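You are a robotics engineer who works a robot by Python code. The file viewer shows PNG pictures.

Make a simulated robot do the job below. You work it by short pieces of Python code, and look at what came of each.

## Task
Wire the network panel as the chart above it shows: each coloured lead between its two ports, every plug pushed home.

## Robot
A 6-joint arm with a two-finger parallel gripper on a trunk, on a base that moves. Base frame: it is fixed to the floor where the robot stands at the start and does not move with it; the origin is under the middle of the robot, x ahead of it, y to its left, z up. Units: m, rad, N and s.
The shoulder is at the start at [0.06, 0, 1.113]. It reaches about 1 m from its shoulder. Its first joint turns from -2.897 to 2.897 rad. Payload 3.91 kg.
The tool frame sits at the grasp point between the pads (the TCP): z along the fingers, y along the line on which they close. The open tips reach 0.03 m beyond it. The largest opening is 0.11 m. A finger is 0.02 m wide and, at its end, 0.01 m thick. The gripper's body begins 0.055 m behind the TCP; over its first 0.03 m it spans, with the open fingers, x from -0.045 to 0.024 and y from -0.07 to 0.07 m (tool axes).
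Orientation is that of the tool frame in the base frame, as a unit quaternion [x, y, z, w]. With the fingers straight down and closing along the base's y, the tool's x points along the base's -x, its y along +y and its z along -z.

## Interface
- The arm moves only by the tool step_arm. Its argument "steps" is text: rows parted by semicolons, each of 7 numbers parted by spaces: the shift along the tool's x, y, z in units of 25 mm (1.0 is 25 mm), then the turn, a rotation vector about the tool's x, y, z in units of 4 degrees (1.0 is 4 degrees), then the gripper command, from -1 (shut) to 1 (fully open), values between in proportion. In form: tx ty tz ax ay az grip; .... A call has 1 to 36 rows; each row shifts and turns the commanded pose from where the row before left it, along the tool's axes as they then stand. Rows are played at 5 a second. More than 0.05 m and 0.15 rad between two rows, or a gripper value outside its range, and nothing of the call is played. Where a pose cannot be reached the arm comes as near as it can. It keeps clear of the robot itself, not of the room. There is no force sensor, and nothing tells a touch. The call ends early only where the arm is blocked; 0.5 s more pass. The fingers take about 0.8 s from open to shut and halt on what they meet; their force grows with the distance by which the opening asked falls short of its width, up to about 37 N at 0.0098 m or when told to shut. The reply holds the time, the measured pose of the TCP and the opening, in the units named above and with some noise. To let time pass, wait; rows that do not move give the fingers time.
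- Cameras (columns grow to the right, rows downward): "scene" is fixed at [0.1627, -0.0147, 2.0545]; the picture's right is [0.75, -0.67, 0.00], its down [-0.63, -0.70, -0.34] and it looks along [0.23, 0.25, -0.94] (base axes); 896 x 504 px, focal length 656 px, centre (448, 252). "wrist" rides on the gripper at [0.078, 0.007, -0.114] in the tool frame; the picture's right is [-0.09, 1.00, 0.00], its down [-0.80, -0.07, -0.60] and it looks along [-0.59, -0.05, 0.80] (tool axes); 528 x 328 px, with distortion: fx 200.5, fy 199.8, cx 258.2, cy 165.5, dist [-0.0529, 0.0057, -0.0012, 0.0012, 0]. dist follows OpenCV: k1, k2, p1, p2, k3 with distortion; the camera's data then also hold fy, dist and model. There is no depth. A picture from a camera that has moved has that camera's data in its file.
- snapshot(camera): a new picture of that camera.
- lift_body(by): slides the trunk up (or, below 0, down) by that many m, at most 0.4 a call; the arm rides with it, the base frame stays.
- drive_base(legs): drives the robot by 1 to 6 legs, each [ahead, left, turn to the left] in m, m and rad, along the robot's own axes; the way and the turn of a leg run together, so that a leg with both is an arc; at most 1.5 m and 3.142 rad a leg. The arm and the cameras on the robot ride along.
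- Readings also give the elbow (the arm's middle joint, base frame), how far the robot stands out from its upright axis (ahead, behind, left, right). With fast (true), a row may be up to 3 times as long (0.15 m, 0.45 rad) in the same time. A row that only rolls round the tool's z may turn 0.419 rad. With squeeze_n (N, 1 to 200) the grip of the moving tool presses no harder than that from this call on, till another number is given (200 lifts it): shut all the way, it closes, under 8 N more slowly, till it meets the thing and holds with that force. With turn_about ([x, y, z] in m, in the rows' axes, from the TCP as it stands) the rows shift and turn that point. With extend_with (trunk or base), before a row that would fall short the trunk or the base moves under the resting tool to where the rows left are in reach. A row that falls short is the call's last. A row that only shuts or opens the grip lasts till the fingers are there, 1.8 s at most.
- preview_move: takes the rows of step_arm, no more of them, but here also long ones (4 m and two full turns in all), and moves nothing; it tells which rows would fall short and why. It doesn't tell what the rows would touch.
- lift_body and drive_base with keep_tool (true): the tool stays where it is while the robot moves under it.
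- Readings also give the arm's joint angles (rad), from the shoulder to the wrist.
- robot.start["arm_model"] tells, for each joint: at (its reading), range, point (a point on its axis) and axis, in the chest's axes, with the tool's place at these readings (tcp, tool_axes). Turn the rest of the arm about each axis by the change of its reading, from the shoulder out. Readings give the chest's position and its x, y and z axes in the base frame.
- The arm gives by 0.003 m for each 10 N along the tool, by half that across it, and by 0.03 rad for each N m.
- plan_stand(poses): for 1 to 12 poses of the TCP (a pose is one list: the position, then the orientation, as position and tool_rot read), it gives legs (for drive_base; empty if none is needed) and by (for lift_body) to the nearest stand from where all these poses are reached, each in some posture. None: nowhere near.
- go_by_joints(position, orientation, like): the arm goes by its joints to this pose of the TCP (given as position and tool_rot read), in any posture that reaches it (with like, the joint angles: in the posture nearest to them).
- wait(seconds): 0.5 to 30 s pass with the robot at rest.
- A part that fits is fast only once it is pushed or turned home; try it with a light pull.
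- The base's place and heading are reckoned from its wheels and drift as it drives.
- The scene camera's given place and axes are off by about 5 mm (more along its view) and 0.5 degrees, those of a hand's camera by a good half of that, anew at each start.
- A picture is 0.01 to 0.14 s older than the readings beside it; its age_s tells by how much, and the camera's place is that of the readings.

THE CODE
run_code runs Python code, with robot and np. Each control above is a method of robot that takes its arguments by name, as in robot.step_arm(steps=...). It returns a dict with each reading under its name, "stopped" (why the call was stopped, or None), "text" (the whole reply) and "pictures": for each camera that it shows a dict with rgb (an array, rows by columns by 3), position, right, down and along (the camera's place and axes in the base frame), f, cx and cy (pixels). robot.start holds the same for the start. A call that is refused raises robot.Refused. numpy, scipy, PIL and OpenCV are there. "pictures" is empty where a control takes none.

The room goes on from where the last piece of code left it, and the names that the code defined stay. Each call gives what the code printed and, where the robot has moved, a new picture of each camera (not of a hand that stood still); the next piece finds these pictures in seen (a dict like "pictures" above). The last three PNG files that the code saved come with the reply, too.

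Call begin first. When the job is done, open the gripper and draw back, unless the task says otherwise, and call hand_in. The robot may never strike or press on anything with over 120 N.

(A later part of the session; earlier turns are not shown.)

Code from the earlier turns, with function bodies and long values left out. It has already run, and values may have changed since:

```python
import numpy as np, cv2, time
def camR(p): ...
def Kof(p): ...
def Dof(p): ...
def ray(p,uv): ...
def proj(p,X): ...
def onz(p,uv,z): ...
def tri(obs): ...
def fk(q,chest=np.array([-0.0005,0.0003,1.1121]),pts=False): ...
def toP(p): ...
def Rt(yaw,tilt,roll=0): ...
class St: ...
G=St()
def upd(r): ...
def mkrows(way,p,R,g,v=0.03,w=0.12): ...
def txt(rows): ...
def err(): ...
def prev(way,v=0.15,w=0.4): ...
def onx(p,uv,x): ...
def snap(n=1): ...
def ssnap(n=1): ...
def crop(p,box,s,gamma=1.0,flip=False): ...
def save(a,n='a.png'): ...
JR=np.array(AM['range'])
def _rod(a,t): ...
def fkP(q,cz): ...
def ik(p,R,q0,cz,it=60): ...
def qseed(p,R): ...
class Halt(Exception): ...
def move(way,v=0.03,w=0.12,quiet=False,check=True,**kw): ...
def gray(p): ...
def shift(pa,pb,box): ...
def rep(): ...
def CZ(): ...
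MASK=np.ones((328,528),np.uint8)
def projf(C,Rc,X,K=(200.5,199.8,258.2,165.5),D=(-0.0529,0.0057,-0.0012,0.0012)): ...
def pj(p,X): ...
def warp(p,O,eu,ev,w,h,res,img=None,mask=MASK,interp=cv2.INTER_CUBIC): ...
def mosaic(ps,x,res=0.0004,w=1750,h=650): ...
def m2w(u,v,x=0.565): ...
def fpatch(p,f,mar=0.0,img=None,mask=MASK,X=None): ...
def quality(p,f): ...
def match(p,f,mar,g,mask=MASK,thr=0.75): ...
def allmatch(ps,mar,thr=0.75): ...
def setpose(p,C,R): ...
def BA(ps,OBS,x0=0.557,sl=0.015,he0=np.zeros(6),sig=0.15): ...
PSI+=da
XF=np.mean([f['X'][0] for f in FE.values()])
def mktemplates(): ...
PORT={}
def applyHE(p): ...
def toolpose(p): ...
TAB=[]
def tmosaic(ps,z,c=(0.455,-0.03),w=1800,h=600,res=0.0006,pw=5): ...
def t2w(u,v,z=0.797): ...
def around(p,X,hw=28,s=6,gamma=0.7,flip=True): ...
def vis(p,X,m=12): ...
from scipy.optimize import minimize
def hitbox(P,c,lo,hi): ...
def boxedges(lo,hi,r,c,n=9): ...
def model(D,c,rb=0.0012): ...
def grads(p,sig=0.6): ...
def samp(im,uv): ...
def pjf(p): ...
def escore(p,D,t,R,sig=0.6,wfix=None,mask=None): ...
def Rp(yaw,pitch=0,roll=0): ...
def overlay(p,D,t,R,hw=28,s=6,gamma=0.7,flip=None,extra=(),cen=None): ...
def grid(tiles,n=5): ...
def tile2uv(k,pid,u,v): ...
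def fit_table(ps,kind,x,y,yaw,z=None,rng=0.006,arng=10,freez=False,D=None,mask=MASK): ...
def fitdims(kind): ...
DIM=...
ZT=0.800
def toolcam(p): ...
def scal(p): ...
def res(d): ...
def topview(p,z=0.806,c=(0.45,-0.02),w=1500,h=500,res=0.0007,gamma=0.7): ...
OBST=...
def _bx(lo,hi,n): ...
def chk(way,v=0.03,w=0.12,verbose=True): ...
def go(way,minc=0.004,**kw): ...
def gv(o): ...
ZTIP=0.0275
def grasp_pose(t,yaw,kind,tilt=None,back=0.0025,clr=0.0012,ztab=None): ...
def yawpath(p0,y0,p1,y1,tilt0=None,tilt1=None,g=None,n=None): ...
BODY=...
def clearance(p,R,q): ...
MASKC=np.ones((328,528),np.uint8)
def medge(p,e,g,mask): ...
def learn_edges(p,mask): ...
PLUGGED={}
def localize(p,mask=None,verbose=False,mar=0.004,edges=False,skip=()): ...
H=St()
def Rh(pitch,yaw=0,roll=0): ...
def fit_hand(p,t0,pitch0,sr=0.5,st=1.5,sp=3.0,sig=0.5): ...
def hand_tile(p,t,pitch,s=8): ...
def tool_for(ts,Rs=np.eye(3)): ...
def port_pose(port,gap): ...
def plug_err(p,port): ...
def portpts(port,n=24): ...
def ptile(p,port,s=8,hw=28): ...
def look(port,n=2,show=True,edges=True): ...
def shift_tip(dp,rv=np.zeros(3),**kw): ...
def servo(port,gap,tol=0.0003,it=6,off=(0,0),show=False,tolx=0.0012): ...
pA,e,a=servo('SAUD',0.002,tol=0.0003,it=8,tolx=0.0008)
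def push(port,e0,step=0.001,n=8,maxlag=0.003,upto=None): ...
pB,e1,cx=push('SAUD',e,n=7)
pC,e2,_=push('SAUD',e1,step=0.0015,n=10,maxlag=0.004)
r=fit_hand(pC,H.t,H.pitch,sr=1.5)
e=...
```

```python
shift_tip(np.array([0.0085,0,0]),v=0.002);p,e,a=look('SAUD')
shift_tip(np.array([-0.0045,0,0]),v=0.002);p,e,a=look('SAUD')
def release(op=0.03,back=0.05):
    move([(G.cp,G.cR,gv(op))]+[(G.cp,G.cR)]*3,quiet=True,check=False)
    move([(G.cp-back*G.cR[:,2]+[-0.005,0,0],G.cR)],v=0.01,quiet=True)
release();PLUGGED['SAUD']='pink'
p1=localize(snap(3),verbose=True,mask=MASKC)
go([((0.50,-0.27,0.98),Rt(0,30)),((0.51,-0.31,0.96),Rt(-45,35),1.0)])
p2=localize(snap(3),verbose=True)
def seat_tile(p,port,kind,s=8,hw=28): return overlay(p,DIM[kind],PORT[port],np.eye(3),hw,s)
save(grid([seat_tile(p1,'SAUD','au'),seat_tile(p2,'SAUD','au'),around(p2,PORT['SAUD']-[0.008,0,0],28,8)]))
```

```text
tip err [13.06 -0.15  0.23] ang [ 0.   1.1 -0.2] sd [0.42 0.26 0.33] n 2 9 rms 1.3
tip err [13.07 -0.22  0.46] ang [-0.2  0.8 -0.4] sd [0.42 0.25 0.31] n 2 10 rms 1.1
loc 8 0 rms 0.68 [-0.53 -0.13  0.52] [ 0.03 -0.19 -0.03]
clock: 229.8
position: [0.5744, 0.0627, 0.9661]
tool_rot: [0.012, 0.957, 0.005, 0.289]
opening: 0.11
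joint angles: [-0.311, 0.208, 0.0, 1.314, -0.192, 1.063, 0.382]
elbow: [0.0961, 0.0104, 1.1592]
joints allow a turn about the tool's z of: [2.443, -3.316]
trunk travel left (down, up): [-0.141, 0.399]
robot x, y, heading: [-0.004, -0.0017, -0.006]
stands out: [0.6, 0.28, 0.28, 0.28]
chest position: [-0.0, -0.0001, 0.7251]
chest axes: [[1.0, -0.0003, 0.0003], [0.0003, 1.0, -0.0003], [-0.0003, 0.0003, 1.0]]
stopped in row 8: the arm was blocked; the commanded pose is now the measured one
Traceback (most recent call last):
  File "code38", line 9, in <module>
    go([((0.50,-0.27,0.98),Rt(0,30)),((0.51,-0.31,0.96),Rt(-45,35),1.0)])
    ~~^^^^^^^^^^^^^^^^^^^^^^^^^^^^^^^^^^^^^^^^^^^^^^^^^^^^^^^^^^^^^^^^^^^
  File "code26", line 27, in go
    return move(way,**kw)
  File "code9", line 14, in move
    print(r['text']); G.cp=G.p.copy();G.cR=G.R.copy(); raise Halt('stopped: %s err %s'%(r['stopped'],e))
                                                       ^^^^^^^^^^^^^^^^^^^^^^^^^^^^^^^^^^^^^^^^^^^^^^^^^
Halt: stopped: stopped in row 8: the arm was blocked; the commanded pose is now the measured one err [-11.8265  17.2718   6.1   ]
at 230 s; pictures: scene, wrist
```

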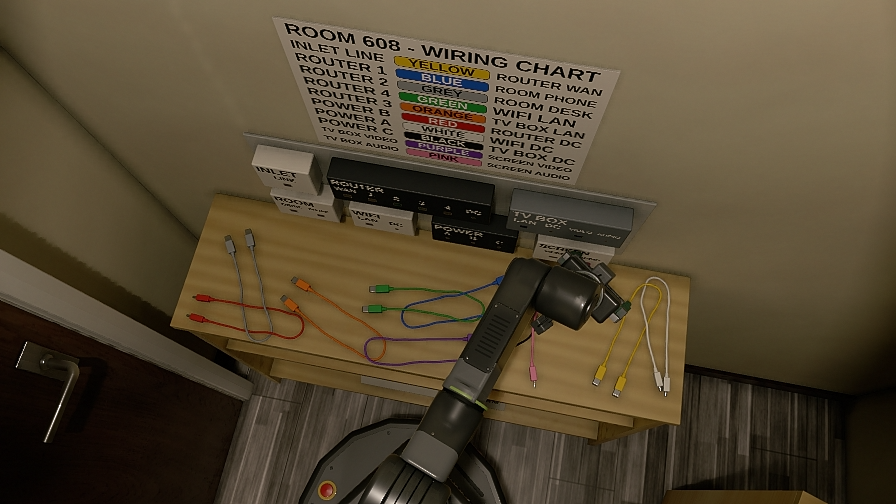

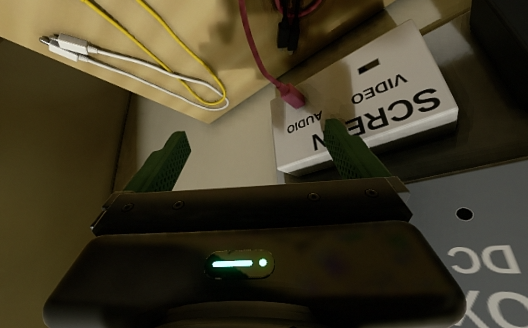

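```python
move([(G.cp+[-0.02,0,0],G.cR)],v=0.01)
def clearance(p,R,q,g=1.0,fingers=True):
    _,_,P,A=fkP(q,CZ()); e=P[4]+A[4]*((P[5]-P[4])@A[4]); w=p-0.205*R[:,2]
    S=np.r_[np.c_[BODY[:,:3]@R.T+p,BODY[:,3]],[np.r_[w,0.055],np.r_[e,0.054],np.r_[P[3],0.09]],[np.r_[P[4]+(e-P[4])*s,0.055] for s in(0,.33,.66)],[np.r_[P[1]+(P[3]-P[1])*s,0.09] for s in(0.2,.5,.75)]]
    o=max((g+1)*0.0275,0.006)
    F=np.array([[x,s*(o+d),z] for x in(-.0105,.0105) for s in(-1,1) for d,z in((0,.028),(.010,.028),(.015,0.003),(.02,-.03),(.024,-.055))])@R.T+p
    best=(1,'',0)
    for n,lo,hi in OBST:
        SS=np.r_[S,np.c_[F,np.zeros(len(F))+(-0.0045 if n=='table' else 0)]] if fingers else S
        d=np.maximum(np.array(lo)-SS[:,:3],SS[:,:3]-np.array(hi));dist=np.linalg.norm(np.maximum(d,0),axis=1)+np.minimum(d.max(1),0)-SS[:,3]
        i=dist.argmin()
        if dist[i]<best[0]: best=(dist[i],n,int(i-len(BODY)))
    return best
def chk(way,v=0.015,w=0.06,verbose=True):
    _,poses=mkrows(way,G.cp,G.cR,G.grip,v,w);q=G.q.copy();best=(1,);qs=[];sm=1;gs=[G.grip]*12
    for p,R,g in poses:
        q,e,s=ik(p,R,q,CZ());qs.append(q);sm=min(sm,s);gs.append(g)
        if e>1e-3: print('ik fails',p);return -1
        best=min(best,clearance(p,R,q,max(gs[-12:])))
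    qs=np.array(qs);lim=((qs<JR[:,0]-1e-6)|(qs>JR[:,1]+1e-6)).any()
    if verbose: print('clear %.3f %s %d'%best,'sv %.3f'%sm,'qmin',np.round(qs.min(0),2),'qmax',np.round(qs.max(0),2),'JOINT LIMIT' if lim else '')
    return -1 if lim else best[0]
def seat_tile(p,port,kind,s=8,hw=28): return overlay(p,DIM[kind],PORT[port],np.eye(3),hw,s)
go([((0.48,-0.30,0.95),Rt(-50,30),gv(0.04))],v=0.015)
p2=localize(snap(3),verbose=True,mask=MASK*MASKC)
save(grid([seat_tile(p1,'SAUD','au'),seat_tile(p2,'SAUD','au'),around(p2,PORT['SAUD']-[0.008,0,0],28,8)]))
```

```text
at [ 0.4757 -0.2907  0.9654] err [-2.45  2.   -0.7 ] [-0.13 -0.17 -1.2 ] open 0.11
at [ 0.4787 -0.299   0.9517] err [-1.34  0.98  1.7 ] [-0.07  0.02 -1.08] open 0.0404
loc 4 0 rms 0.43 [ 0.28  0.9  -0.09] [-0.11 -0.07  0.11]
at 233 s; pictures: scene, wrist, a.png
```

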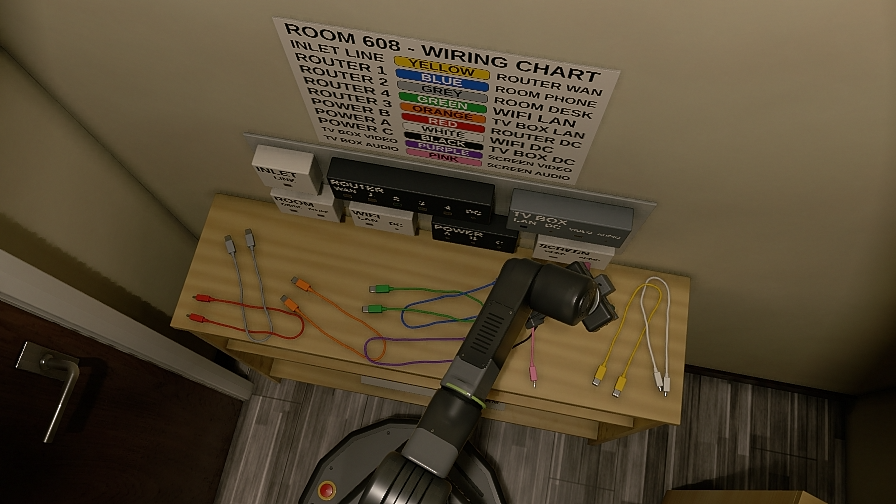

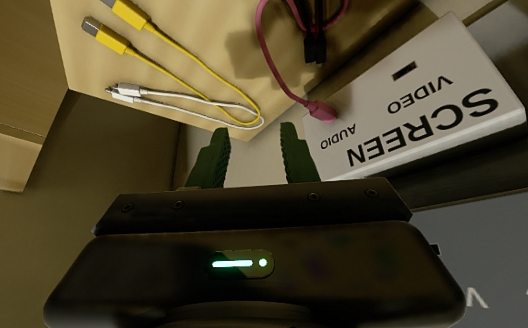

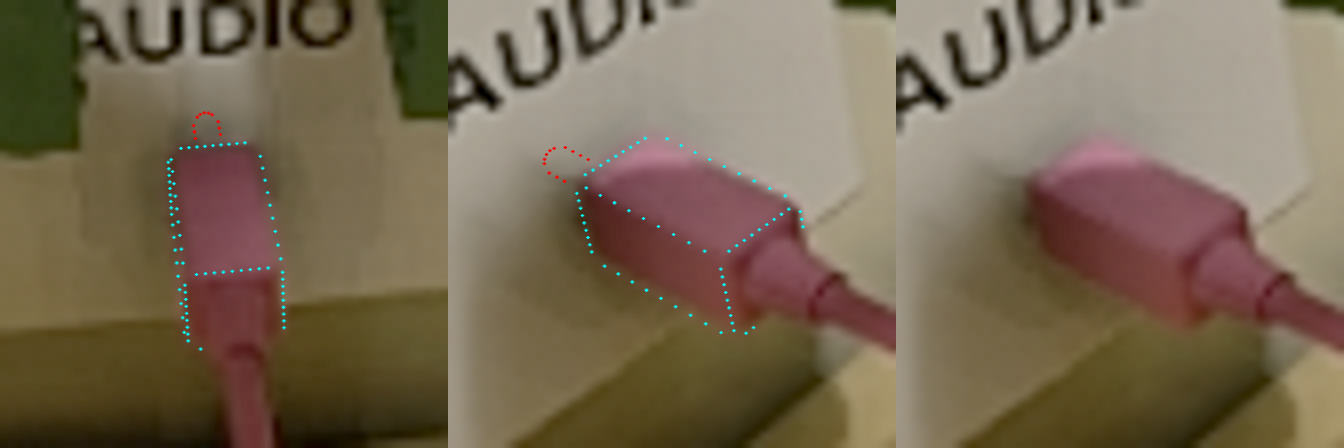

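```python
def resync(): G.cp=G.p.copy();G.cR=G.R.copy()
resync()
go([((0.42,-0.29,1.0),Rt(-50,20))])
go([((0.38,-0.42,1.05),Rt(-70,20))])
print(err())
p=localize(snap(2),verbose=True)
sp=scal(ssnap(2));save(topview(sp))
```

```text
at [ 0.4185 -0.2892  0.999 ] err [-1.52  0.75 -1.  ] [-0.08 -0.16 -0.18] open 0.0404
at [ 0.377  -0.4193  1.049 ] err [-3.    0.68 -1.  ] [-0.11  0.24  0.02] open 0.0404
(array([-3.0017,  0.6845, -1.    ]), array([-0.1123,  0.2364,  0.021 ]))
at 236 s; pictures: scene, wrist, a.png
```

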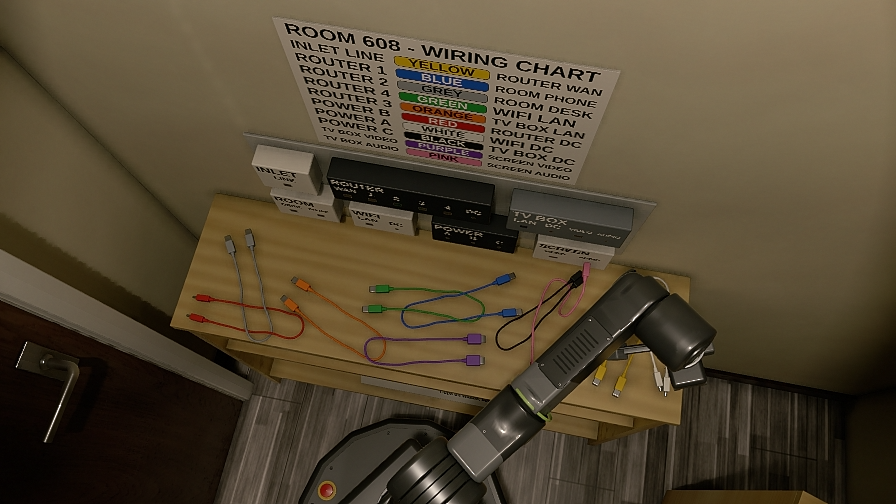

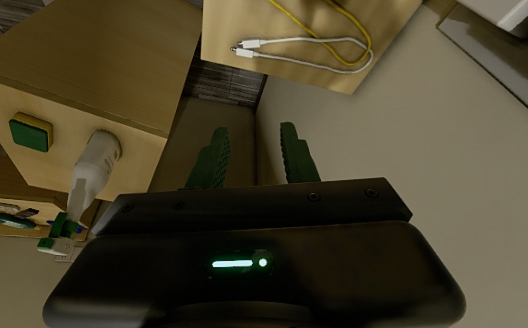

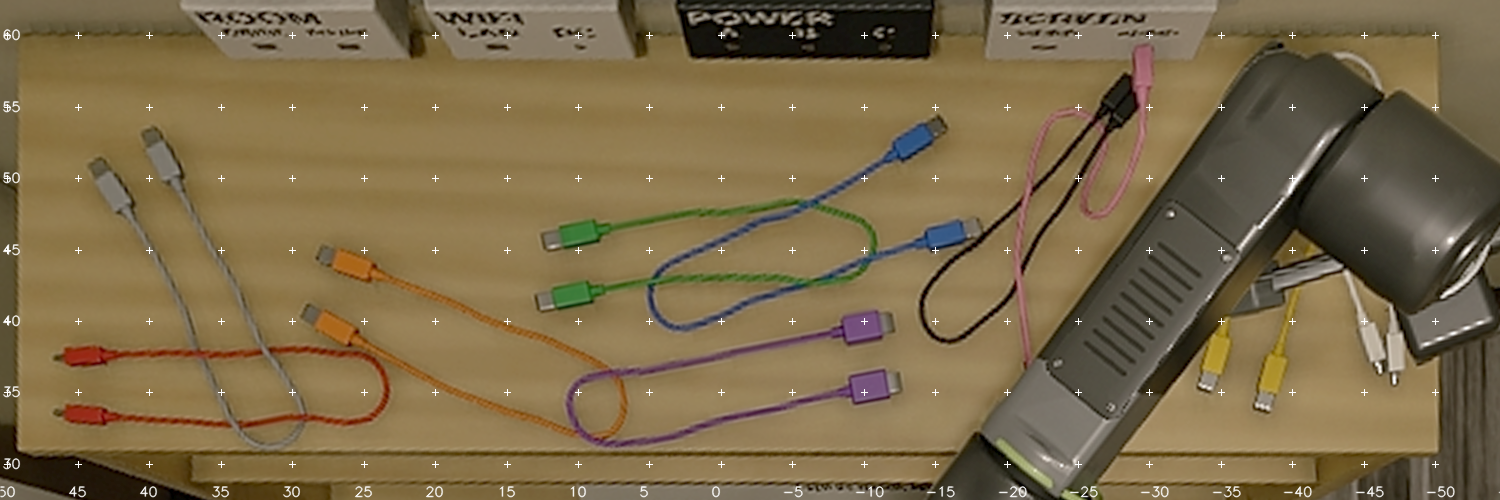

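```python
G.yaw=-70
def cur_yaw():
    y=np.degrees(np.arctan2(-G.cR[0,1],G.cR[1,1]));az=-(np.degrees(G.q[0])+np.degrees(PSI))
    ref=az-np.degrees(G.q[6]);return y+360*np.round((ref-y)/360)
def cur_tilt(): return np.degrees(np.arctan2(np.cross(G.cR[:,1],[0,0,1.])@G.cR[:,2],-G.cR[2,2]))
def hover(kind,x,y,yaw,tilt=30,op=0.035,via=None,zup=0.93,rng=0.006,h=0.03,roll90=False):
    H.kind=kind;H.D=DIM[kind];H.tilt=tilt;H.op=op
    t=np.array([x,y,ZT+H.D[2]/2]);gp,gR=grasp_pose(t,yaw,kind,tilt)
    way=list(via or []);p0=way[-1][0] if way else G.cp;y0=H.vy if way and getattr(H,'vy',None) is not None else cur_yaw();H.vy=None
    way+=yawpath(p0,y0,np.r_[gp[:2],zup],yaw,min(cur_tilt(),20),15,gv(op),n=max(4,int(abs(yaw-y0)/6.5)+1))+[(gp+[0,0,h],gR)]
    go(way,quiet=True);return refit(t,yaw,rng)
def refit(t,yaw,rng=0.004):
    p=localize(snap(2),mask=MASK*MASKC);t1,y1,s=fit_table([p],H.kind,t[0],t[1],yaw,rng=rng,D=H.D)
    H.wt,H.wy,H.wp=t1,y1,p;print('fit',t1,'yaw %.1f score %.3f'%(y1,s),'moved',np.round((t1-t)[:2]*1000,1),'%.1f'%(y1-yaw))
    return overlay(p,H.D,t1,Rp(y1),30,6)
def descend(back=0.003,clr=0.002,dy=0.0):
    gp,gR=grasp_pose(H.wt,H.wy,H.kind,H.tilt,back=back,clr=clr,ztab=ZT);gp=gp+gR[:,1]*dy
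    go([(gp+[0,0,0.012],gR)],quiet=True,v=0.015,minc=0.001);o=G.p-G.cp
    move([(gp-0.5*o+[0,0,0.001],gR)],v=0.006,quiet=True);tile=refit(H.wt,H.wy,0.0016)
    gp,gR=grasp_pose(H.wt,H.wy,H.kind,H.tilt,back=back,clr=clr,ztab=ZT);gp=gp+gR[:,1]*dy
    d=gp-toolpose(H.wp)[0];print('left to go',np.round(d*1000,1))
    if np.linalg.norm(d)>0.006: raise Halt('large correction')
    if np.abs(d).max()>0.0008 or abs(H.wy-cur_yaw())>1.5:
        move([(G.cp+d,gR)],v=0.004,quiet=True);tile=refit(H.wt,H.wy,0.0001)
    tp,tR=toolpose(H.wp);H.t0=tR.T@(H.wt-tp);print('corner z %.4f'%(tp+tR@[0.01,0,ZTIP])[2],'plug in tool',H.t0)
    return tile
def grip(lift=0.03):
    move([(G.cp,G.cR,gv(H.D[1]+0.005)),(G.cp,G.cR,-1),(G.cp,G.cR),(G.cp,G.cR)],quiet=True,check=False)
    pb=applyHE(snap(2));t0=H.t0.copy();t0[1]=0.0001
    r=fit_hand(pb,t0,0);print('shut',G.open,r[0],'pitch %.1f score %.3f'%r[1:3]);ta=hand_tile(pb,r[0],r[1],6)
    move([(G.cp+[0,0,lift],G.cR)],v=0.01,quiet=True)
    pc=applyHE(snap(2));r2=fit_hand(pc,r[0],r[1]);print('lifted',G.open,r2[0],'pitch %.1f score %.3f'%r2[1:3])
    H.t=(r[0]+r2[0])/2 if np.linalg.norm(r[0]-r2[0])<0.0007 else r2[0];H.t[1]=0.0001;H.pitch=(r[1]+r2[1])/2 if abs(r[1]-r2[1])<1.5 else r2[1];H.ref=pc
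    return [ta,hand_tile(pc,r2[0],r2[1],6)]
print(cur_yaw(),cur_tilt())
DIM['au']=[.026,.0115,.0115,.0135,.0035,.0035,1]
tl=[hover('au',0.343,-0.2247,-180)]
tl.append(descend())
save(grid(tl))
```

```text
-70.00000000000001 20.00000000000001
fit [ 0.3437 -0.2199  0.8058] yaw -175.2 score 0.233 moved [0.7 4.8] 4.8
fit [ 0.3364 -0.2238  0.8058] yaw -163.7 score 0.301 moved [-7.3 -3.9] 11.5
left to go [-7.1  1.4  0. ]
Traceback (most recent call last):
  File "code41", line 39, in <module>
    tl.append(descend())
              ~~~~~~~^^
  File "code41", line 23, in descend
    if np.linalg.norm(d)>0.006: raise Halt('large correction')
                                ^^^^^^^^^^^^^^^^^^^^^^^^^^^^^^
Halt: large correction
at 243 s; pictures: scene, wrist
```

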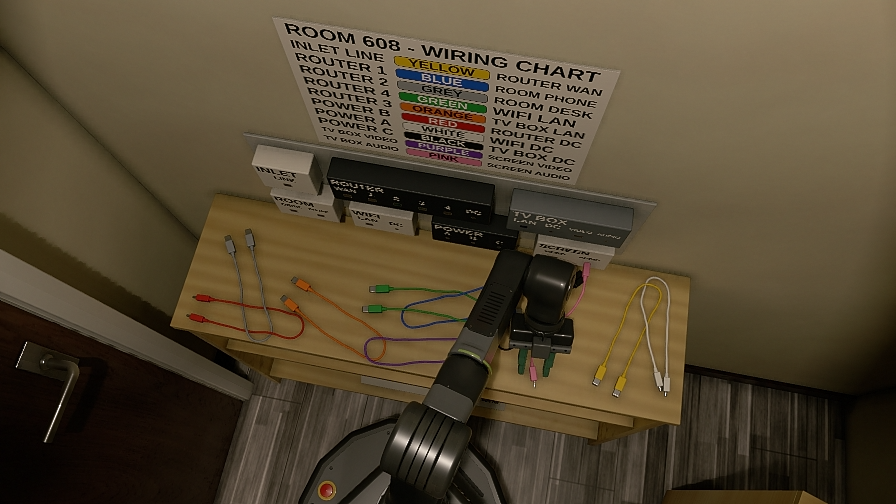

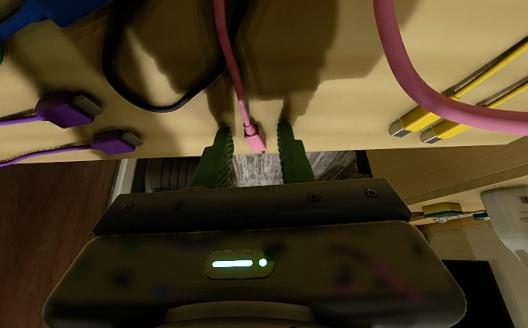

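```python
def fit_table(ps,kind,x,y,yaw,z=None,rng=0.006,freez=False,D=None,mask=MASK,yr=None):
    D=DIM[kind] if D is None else D; z0=ZT+D[2]/2 if z is None else z
    yr=(0,) if rng<0.002 else (-6,0,6) if yr is None else yr
    c0=np.array([x,y,z0])-Rp(yaw)[:,0]*0.01
    def mk(v):
        R=Rp(yaw+v[2]*2);return c0+np.array([v[0],v[1],v[3] if len(v)>3 else 0])*1e-3+R[:,0]*0.01,R
    def sc(v,sig):
        t,R=mk(v);return -sum(escore(p,D,t,R,sig,mask=mask if 'dist' in p else None) for p in ps)
    n=int(rng/0.0015);g=np.arange(-n,n+1)*1.5
    c=sorted([(sc((a,b,w),0.9),a,b,w) for a in g for b in g for w in yr])[:5]
    best=None
    for _,a,b,w in c:
        v0=np.r_[a,b,w,[0]*freez]
        s=minimize(sc,v0,args=(0.9,),method='Nelder-Mead',options=dict(initial_simplex=np.r_[[v0],v0+np.eye(len(v0))],xatol=0.1,fatol=1e-3))
        if best is None or s.fun<best.fun: best=s
    v0=best.x;s=minimize(sc,v0,args=(0.5,),method='Nelder-Mead',options=dict(initial_simplex=np.r_[[v0],v0+0.4*np.eye(len(v0))],xatol=0.02,fatol=1e-4));v=s.x
    return mk(v)[0],yaw+v[2]*2,-s.fun/len(ps)
def mark(port,color):
    PLUGGED[port]=color;c=PORT[port];OBST.append(('plug '+port,(XF-0.038,c[1]-0.008,c[2]-0.007),(1,c[1]+0.008,c[2]+0.007)))
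mark('SAUD','pink')
tl=[refit(H.wt,H.wy,0.006)]
gp,gR=grasp_pose(H.wt,H.wy,H.kind,H.tilt,ztab=ZT);chk([(gp+[0,0,0.012],gR)])
tl.append(descend());save(grid(tl))
```

```text
fit [ 0.3364 -0.2238  0.8058] yaw -163.7 score 0.307 moved [-0. -0.] -0.0
clear 0.010 table 19 sv 0.183 qmin [-0.43  0.34  0.    1.46 -0.24  1.77  2.66] qmax [-0.4   0.37  0.    1.5  -0.19  1.79  2.77] 
fit [ 0.3369 -0.2241  0.8058] yaw -164.7 score 0.336 moved [ 0.5 -0.3] -1.0
left to go [ 0.6 -0.7 -0.3]
corner z 0.8023 plug in tool [-0.0088  0.0006  0.0345]
at 245 s; pictures: scene, wrist, a.png
```

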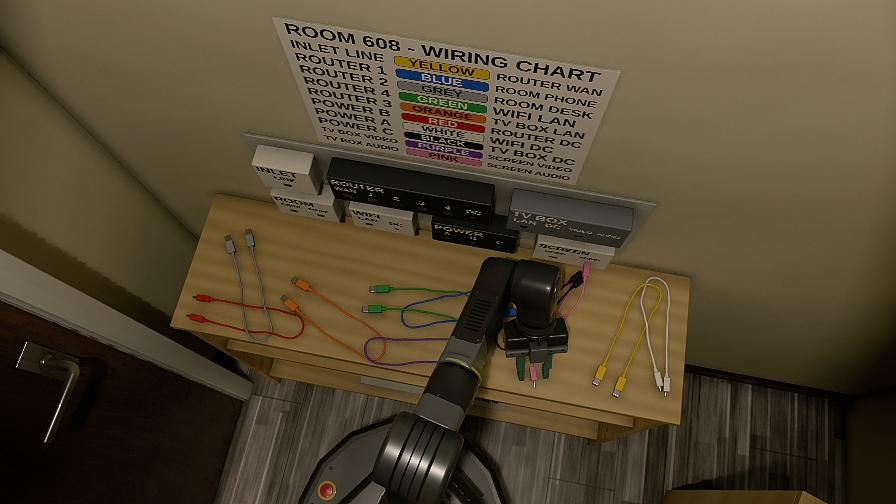

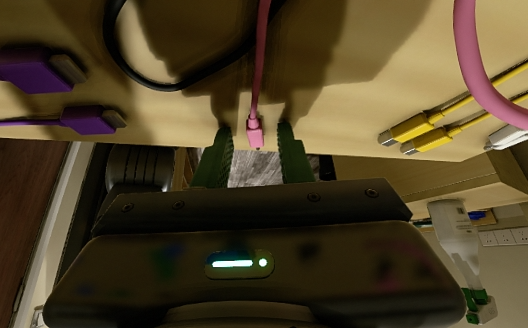

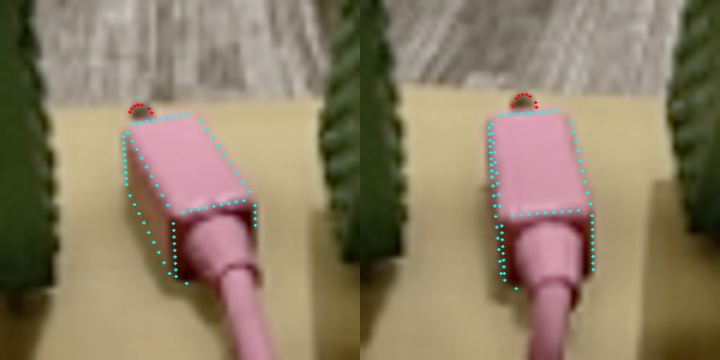

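```python
def carry(port,via=None,gap=0.04,zup=0.93,xm=0.43,v=0.02):
    fp,fR=port_pose(port,gap);y0=cur_yaw();p0=G.cp.copy();way=[]
    if via is None:
        p1=np.array([0.5*(p0[0]+xm),p0[1],max(zup,p0[2])]);way=[(p1,Rt(y0,18))]
        p2=np.array([xm,fp[1],max(fp[2],zup)])
        way+=yawpath(p1,y0,p2,0,18,22,n=max(6,int(abs(y0)/6.5)+1))
    else: way=list(via)
    way.append((fp,fR));go(way,v=v,quiet=True)
    p=localize(snap(3),verbose=True);print(p.get('used'),learn_edges(p,MASKC))
    r=fit_hand(p,H.t,H.pitch);print('in hand',G.open,r[0],'pitch %.1f score %.3f'%r[1:3],'change',np.round(r[3],2));H.chk=r
    return hand_tile(p,r[0],r[1],6)
def insert(port,off=(0,0),maxlag=0.0058):
    pA,e,a=servo(port,0.002,tol=0.0003,it=8,tolx=0.0008,off=off);l=H.D[3];c0=G.cp[0]-e[0];log=[];ok=False
    if pA['nloc']*2+pA['nedge']<5 or np.abs(e[1:]-off).max()>0.0007: raise Halt('not aligned')
    for i in range(24):
        shift_tip(np.array([0.0012 if e[0]<0.003 else 0.0016,0,0]));p,e,a=look(port,show=False);lag=G.cp[0]-c0-e[0]
        log.append('%.1f/%.1f(%.1f,%.1f)'%(e[0]*1e3,lag*1e3,e[1]*1e3,e[2]*1e3))
        if e[0]<0.0025 and lag>0.0032: print('BLOCKED at the face');break
        if lag>maxlag: ok=e[0]>l-0.0018;break
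        if e[0]>l+0.002: print('SLIP?');break
    print('depth/lag',' '.join(log));H.c0=c0;H.e=e
    r=fit_hand(p,H.t,H.pitch,sr=1.5);print('in hand',r[0],'pitch %.1f'%r[1],'change',np.round(r[3],2),'ang',np.round(np.degrees(a),1),'n',p['nloc'],p['nedge'])
    tl=[ptile(pA,port,6),ptile(p,port,6)]
    shift_tip(np.array([-(lag-0.0005),0,0]),v=0.003)
    return ok,tl
def pulltest(port,d=0.003):
    p,e0,a=look(port,show=False);shift_tip(np.array([-d,0,0]),v=0.002);p,e1,a=look(port,show=False);shift_tip(np.array([d+0.004,0,0]),v=0.003);p,e2,a=look(port,show=False);shift_tip(np.array([-0.004,0,0]),v=0.003)
    print('pull test: %.1f -> %.1f -> %.1f'%(e0[0]*1e3,e1[0]*1e3,e2[0]*1e3));return e1[0]>min(e0[0],e2[0])-0.0008
tl=grip();tl.append(carry('TAUD'))
pB,e,a=servo('TAUD',0.012,tol=0.0005);tl.append(ptile(pB,'TAUD',6));save(grid(tl))
```

```text
shut 0.0107 [-0.0093 -0.0003  0.0343] pitch 0.4 score 0.342
lifted 0.0107 [-0.0093 -0.0001  0.0343] pitch 0.9 score 0.359
loc 14 0 rms 0.61 [-0.06 -0.64 -0.45] [ 0.17 -0.01  0.15]
['RDC', 'lRDC', 'TLAN', 'TDC', 'lPA', 'lPB', 'lPC', 'SVID', 'lSVID', 't11', 't12', 't13', 't14', 't15'] 20
in hand 0.0107 [-0.0094 -0.      0.0341] pitch 2.3 score 0.273 change [ 0.01 -0.12  0.14  0.82]
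servo 3 tip err [-12.63  -0.06  -0.21] ang [ 0.2  0.2 -0.2] sd [0.13 0.07 0.11] n 15 18 rms 0.9
at 261 s; pictures: scene, wrist, a.png
```

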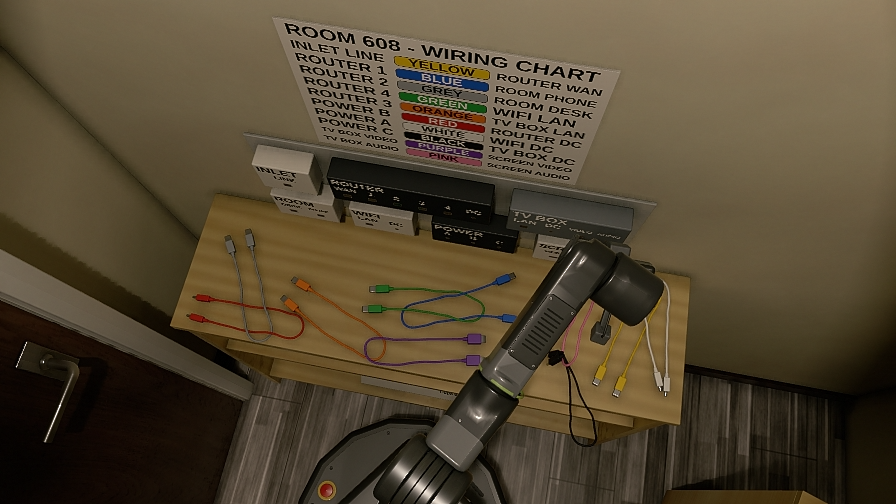

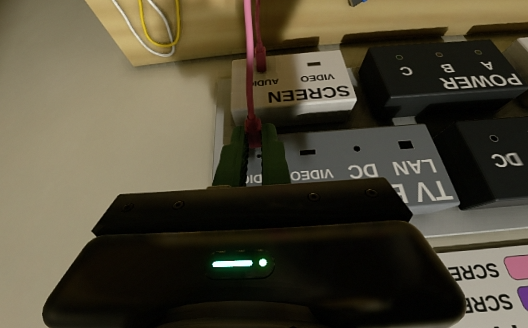

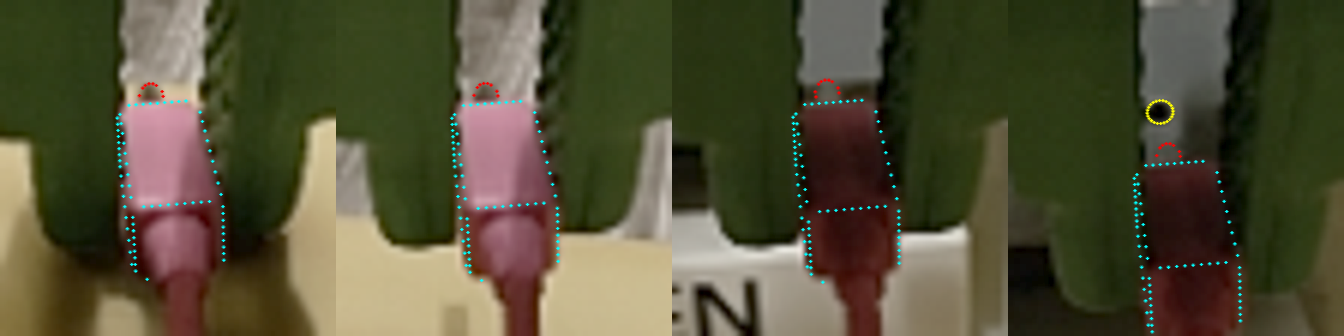

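```python
sp=scal(ssnap(3));save(crop(sp,(500,280,660,460),5,0.6))
print(onz(sp,(556,357),0.806),onz(sp,(590,444),0.8))
```

```text
[ 0.3899 -0.26    0.806 ] [ 0.2426 -0.344   0.8   ]
at 261 s; pictures: a.png
```

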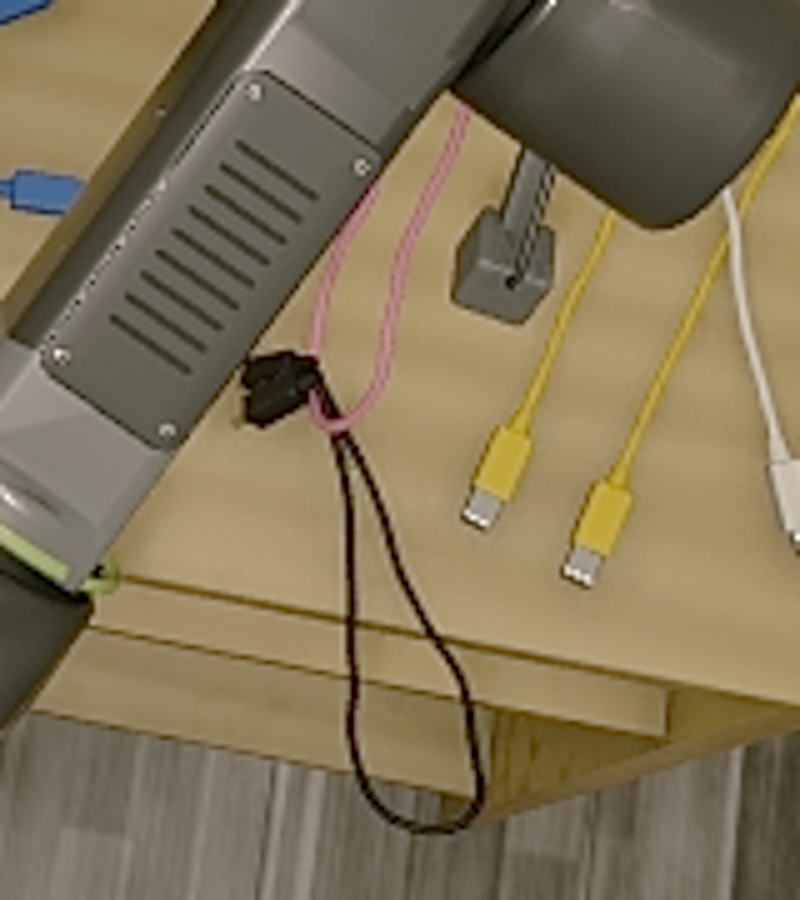

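```python
def norm_crop(p,box,s):
    a=crop(p,box,s).astype(np.float32);a=np.log(a+6);lo,hi=np.percentile(a,(1,99.5));return np.ascontiguousarray((np.clip((a-lo)/(hi-lo),0,1)*255).astype(np.uint8)[::-1,::-1])
p=localize(snap(6),edges=True);print(fit_hand(p,H.t,H.pitch))
tl=[norm_crop(q,(240,118,270,160),14) for q in(H.ref,p,pB)]
a=np.hstack(tl)
for v in range(0,588,56): cv2.line(a,(0,v),(1260,v),(0,255,255),1)
save(a)
```

```text
(array([-0.0093, -0.0001,  0.0344]), np.float64(0.49071284564690476), np.float64(0.22805408605702518), array([ 0.0128, -0.2251,  0.0335, -0.0815]))
at 261 s; pictures: scene, wrist, a.png
```

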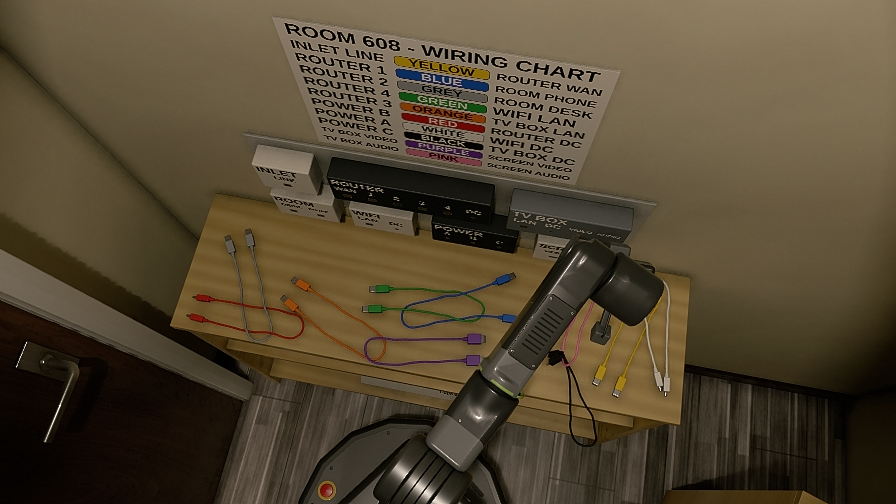

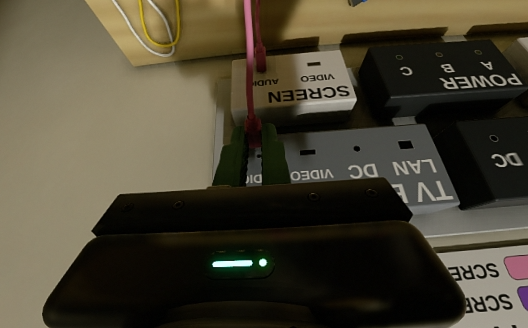

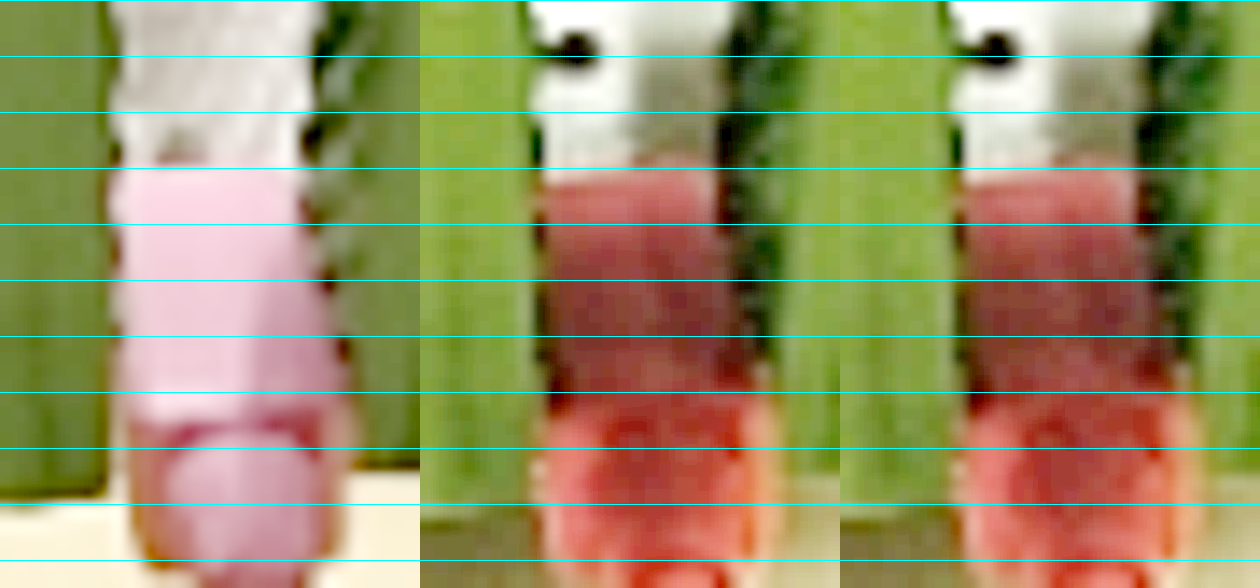

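```python
ok,tl=insert('TAUD');print(ok)
if ok and pulltest('TAUD'):
    release();mark('TAUD','pink')
    p1=localize(snap(3),verbose=True,mask=MASKC*MASK);tl.append(seat_tile(p1,'TAUD','au',6))
save(grid(tl))
```

```text
servo 2 tip err [-2.12  0.23 -0.2 ] ang [ 0.2  0.1 -0.2] sd [0.11 0.07 0.09] n 15 16 rms 0.9
depth/lag -0.2/-0.7(-0.9,0.1) 1.0/-0.7(-0.6,0.4) 1.0/0.5(-0.6,0.4) 1.3/1.4(-0.4,0.4) 3.6/0.3(0.5,-0.1) 4.3/1.2(0.5,-0.1) 6.2/0.9(0.5,-0.1) 7.7/1.0(0.5,-0.1) 8.3/2.0(0.5,-0.1) 8.8/3.1(0.5,-0.2) 9.8/3.7(0.5,-0.2) 12.2/2.9(0.5,-0.2) 13.3/3.4(0.5,-0.2) 13.7/4.6(0.5,-0.3) 13.7/6.1(0.5,-0.3)
in hand [-0.0089 -0.0002  0.0341] pitch 0.7 change [-0.42 -0.33  0.29  0.03] ang [0.2 0.8 0.2] n 15 17
True
pull test: 13.7 -> 13.8 -> 13.7
loc 16 0 rms 0.75 [ 0.38  0.11 -0.45] [ 0.09 -0.01 -0.  ]
at 286 s; pictures: scene, wrist, a.png
```

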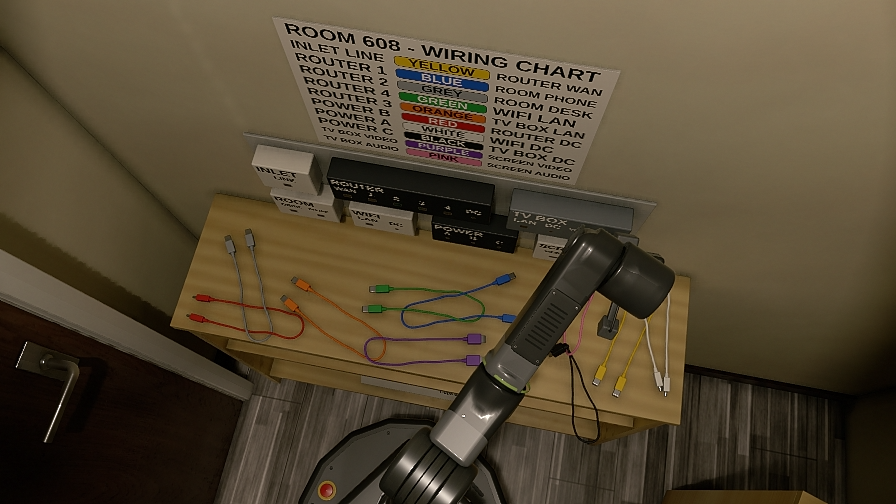

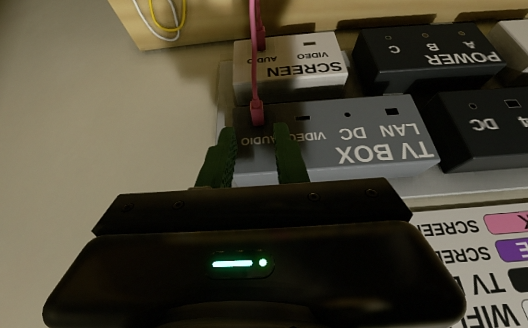

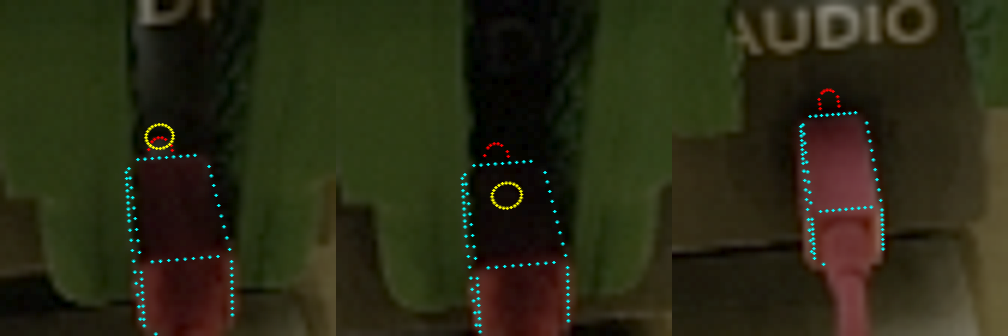

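```python
go([((0.44,-0.28,1.08),Rt(0,20)),((0.38,-0.25,1.05),Rt(-45,15)),((0.36,-0.28,0.98),Rt(-90,20),gv(0.11))])
v1=localize(snap(3),verbose=True)
go([((0.30,-0.30,0.96),Rt(-70,35))])
v2=localize(snap(3),verbose=True)
go([((0.38,-0.05,1.02),Rt(-70,20))])
sp=scal(ssnap(3))
save(np.vstack([crop(v1,(130,0,400,170),3.5,0.7,True),crop(v2,(130,0,400,170),3.5,0.7,True)]))
save(crop(sp,(490,250,650,460),4,0.6),'b.png')
```

```text
at [ 0.3612 -0.278   0.9775] err [ 1.16  2.01 -2.5 ] [-0.15  0.08  0.08] open 0.1099
Traceback (most recent call last):
  File "code47", line 4, in <module>
    go([((0.30,-0.30,0.96),Rt(-70,35))])
    ~~^^^^^^^^^^^^^^^^^^^^^^^^^^^^^^^^^^
  File "code26", line 27, in go
    return move(way,**kw)
  File "code9", line 9, in move
    if 'every row is in reach' not in pv: raise Halt('preview: '+pv)
                                          ^^^^^^^^^^^^^^^^^^^^^^^^^^
Halt: preview: would fall short: row 4 (row 4: the arm would meet the robot's body; short by 0.007 m and 0.052 rad; the last pose is in reach with the trunk moved by 0.1 m; with extend_with the robot looks for a place from which the rows are in reach)
at 291 s; pictures: scene, wrist
```

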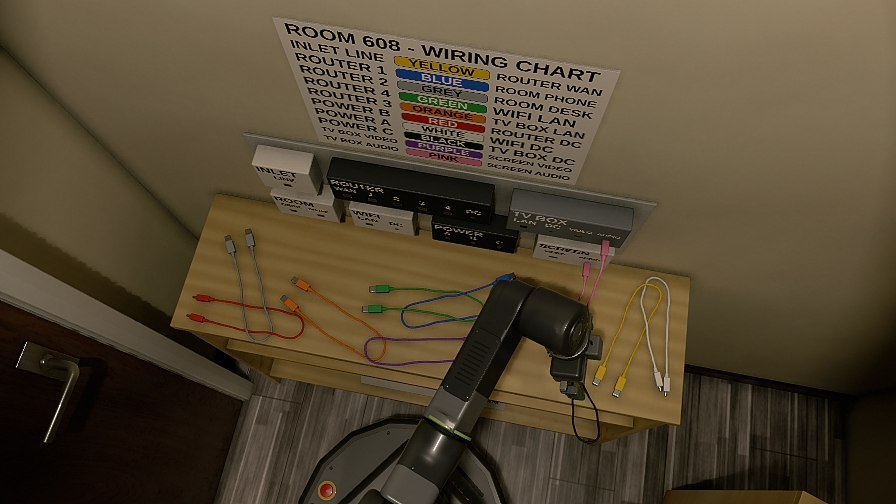

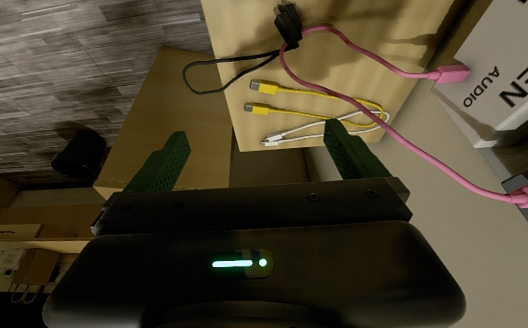

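```python
go([((0.36,-0.19,0.98),Rt(-90,20),gv(0.08)),((0.38,-0.17,0.90),Rt(-100,25))])
v2=localize(snap(3),verbose=True)
sp=scal(ssnap(3))
save(np.vstack([crop(v1,(160,0,400,120),4,0.7,True),crop(v2,(150,50,390,180),4,0.7,True)]))
save(crop(sp,(520,270,630,450),4,0.6),'b.png')
```

```text
at [ 0.381  -0.169   0.8968] err [ 1.    1.04 -3.2 ] [-0.3   0.15 -0.13] open 0.08
loc 3 0 rms 0.47 [-0.02  1.17 -0.6 ] [ 0.13 -0.08 -0.01]
at 293 s; pictures: scene, wrist, a.png, b.png
```

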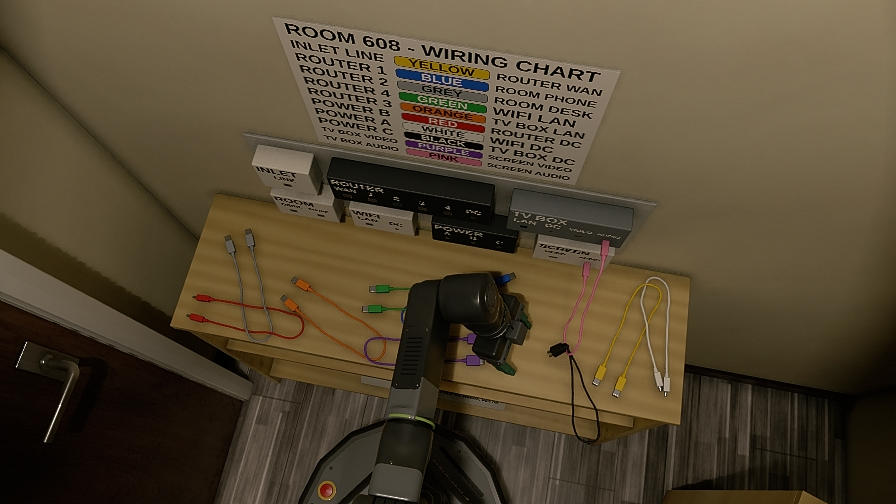

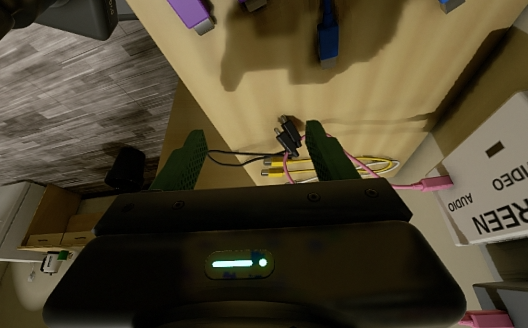

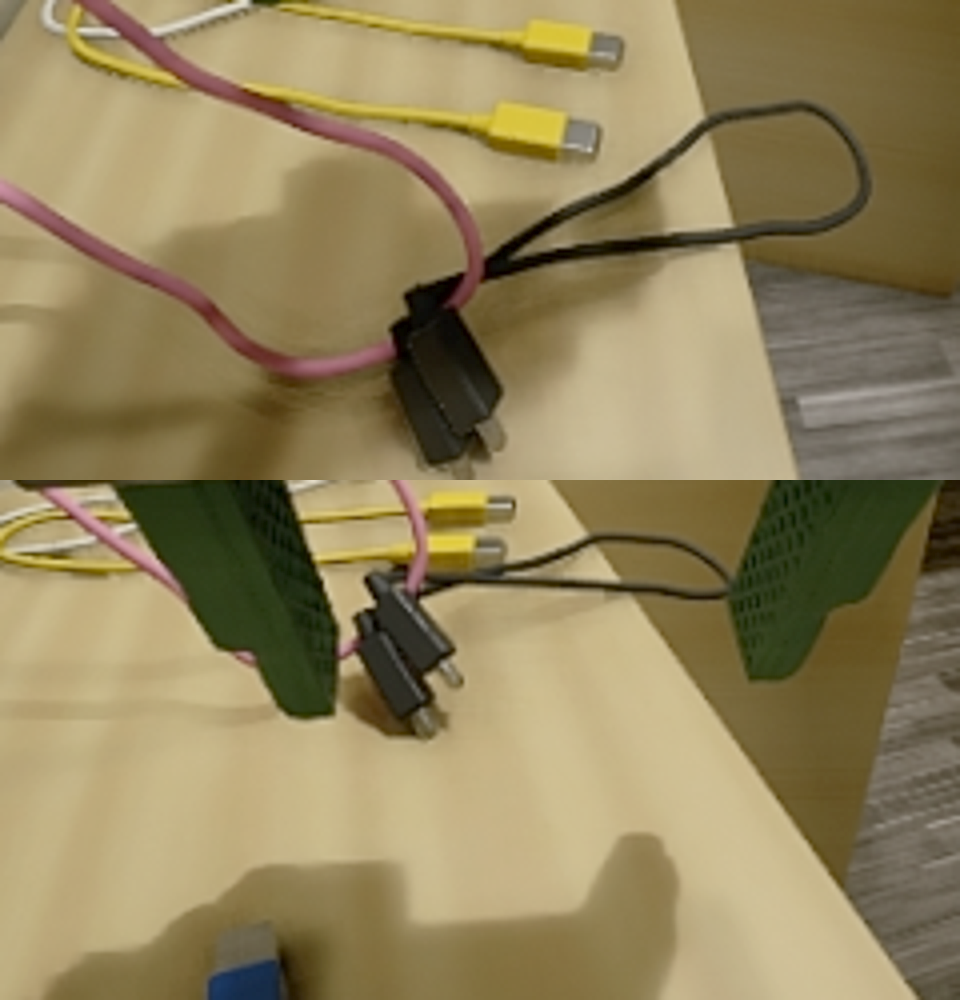

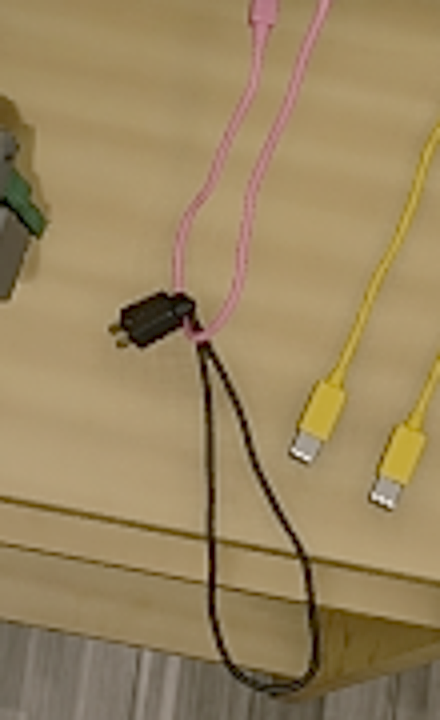

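```python
def uvA(u,v): return (400-(u+0.5)/4-0.5,120-(v+0.5)/4-0.5)
def uvB(u,v): return (390-(u+0.5)/4-0.5,180-(v-480+0.5)/4-0.5)
def uvS(u,v): return (520+(u+0.5)/4-0.5,270+(v+0.5)/4-0.5)
for n,a,b,c in[('top tip',(495,445),(458,682),(122,345)),('top rear',(418,300),(378,580),(186,308)),('low tip',(462,470),(430,730),(112,331)),('low rear',(398,335),(366,622),(178,303)),('U',(865,195),(730,592),(275,690))]:
    print(n,tri([(v1,uvA(*a)),(v2,uvB(*b)),(sp,uvS(*c))]))
tl=[]
for X in[(0.365,0.078),(0.322,0.09),(0.478,-0.055),(0.43,0.043),(0.432,-0.065),(0.445,-0.105),(0.378,0.365),(0.38,0.32),(0.33,0.345),(0.333,0.293),(0.565,-0.417),(0.485,-0.427)]:
    X=np.r_[X,0.805];ps=sorted([p for p in TAB if vis(p,X,6)],key=lambda p:np.linalg.norm(X-p['position']))
    a=warp(ps[0],X,(0,-1,0),(-1,0,0),240,240,0.0003)[0] if ps else np.zeros((240,240,3),np.uint8)
    tl.append((255*(a/255.)**0.7).astype(np.uint8))
save(grid(tl,6))
```

```text
top tip (array([ 0.388 , -0.2474,  0.8151]), [0.00020436973375932333, 0.0001119577770448524, 0.00011569506147777454])
top rear (array([ 0.4059, -0.2725,  0.8407]), [0.0009264794836121591, 0.000758835002452132, 0.000876496727910639])
low tip (array([ 0.3977, -0.245 ,  0.801 ]), [0.0017260950408050182, 0.0007731567542883324, 0.0017440183754679906])
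low rear (array([ 0.4118, -0.2702,  0.8274]), [0.0011661797925265028, 0.000573450461758086, 0.0016064970124115262])
U (array([ 0.2457, -0.3416,  0.7611]), [0.006412859419806489, 0.002262258501873443, 0.00709077539138829])
at 293 s; pictures: a.png
```

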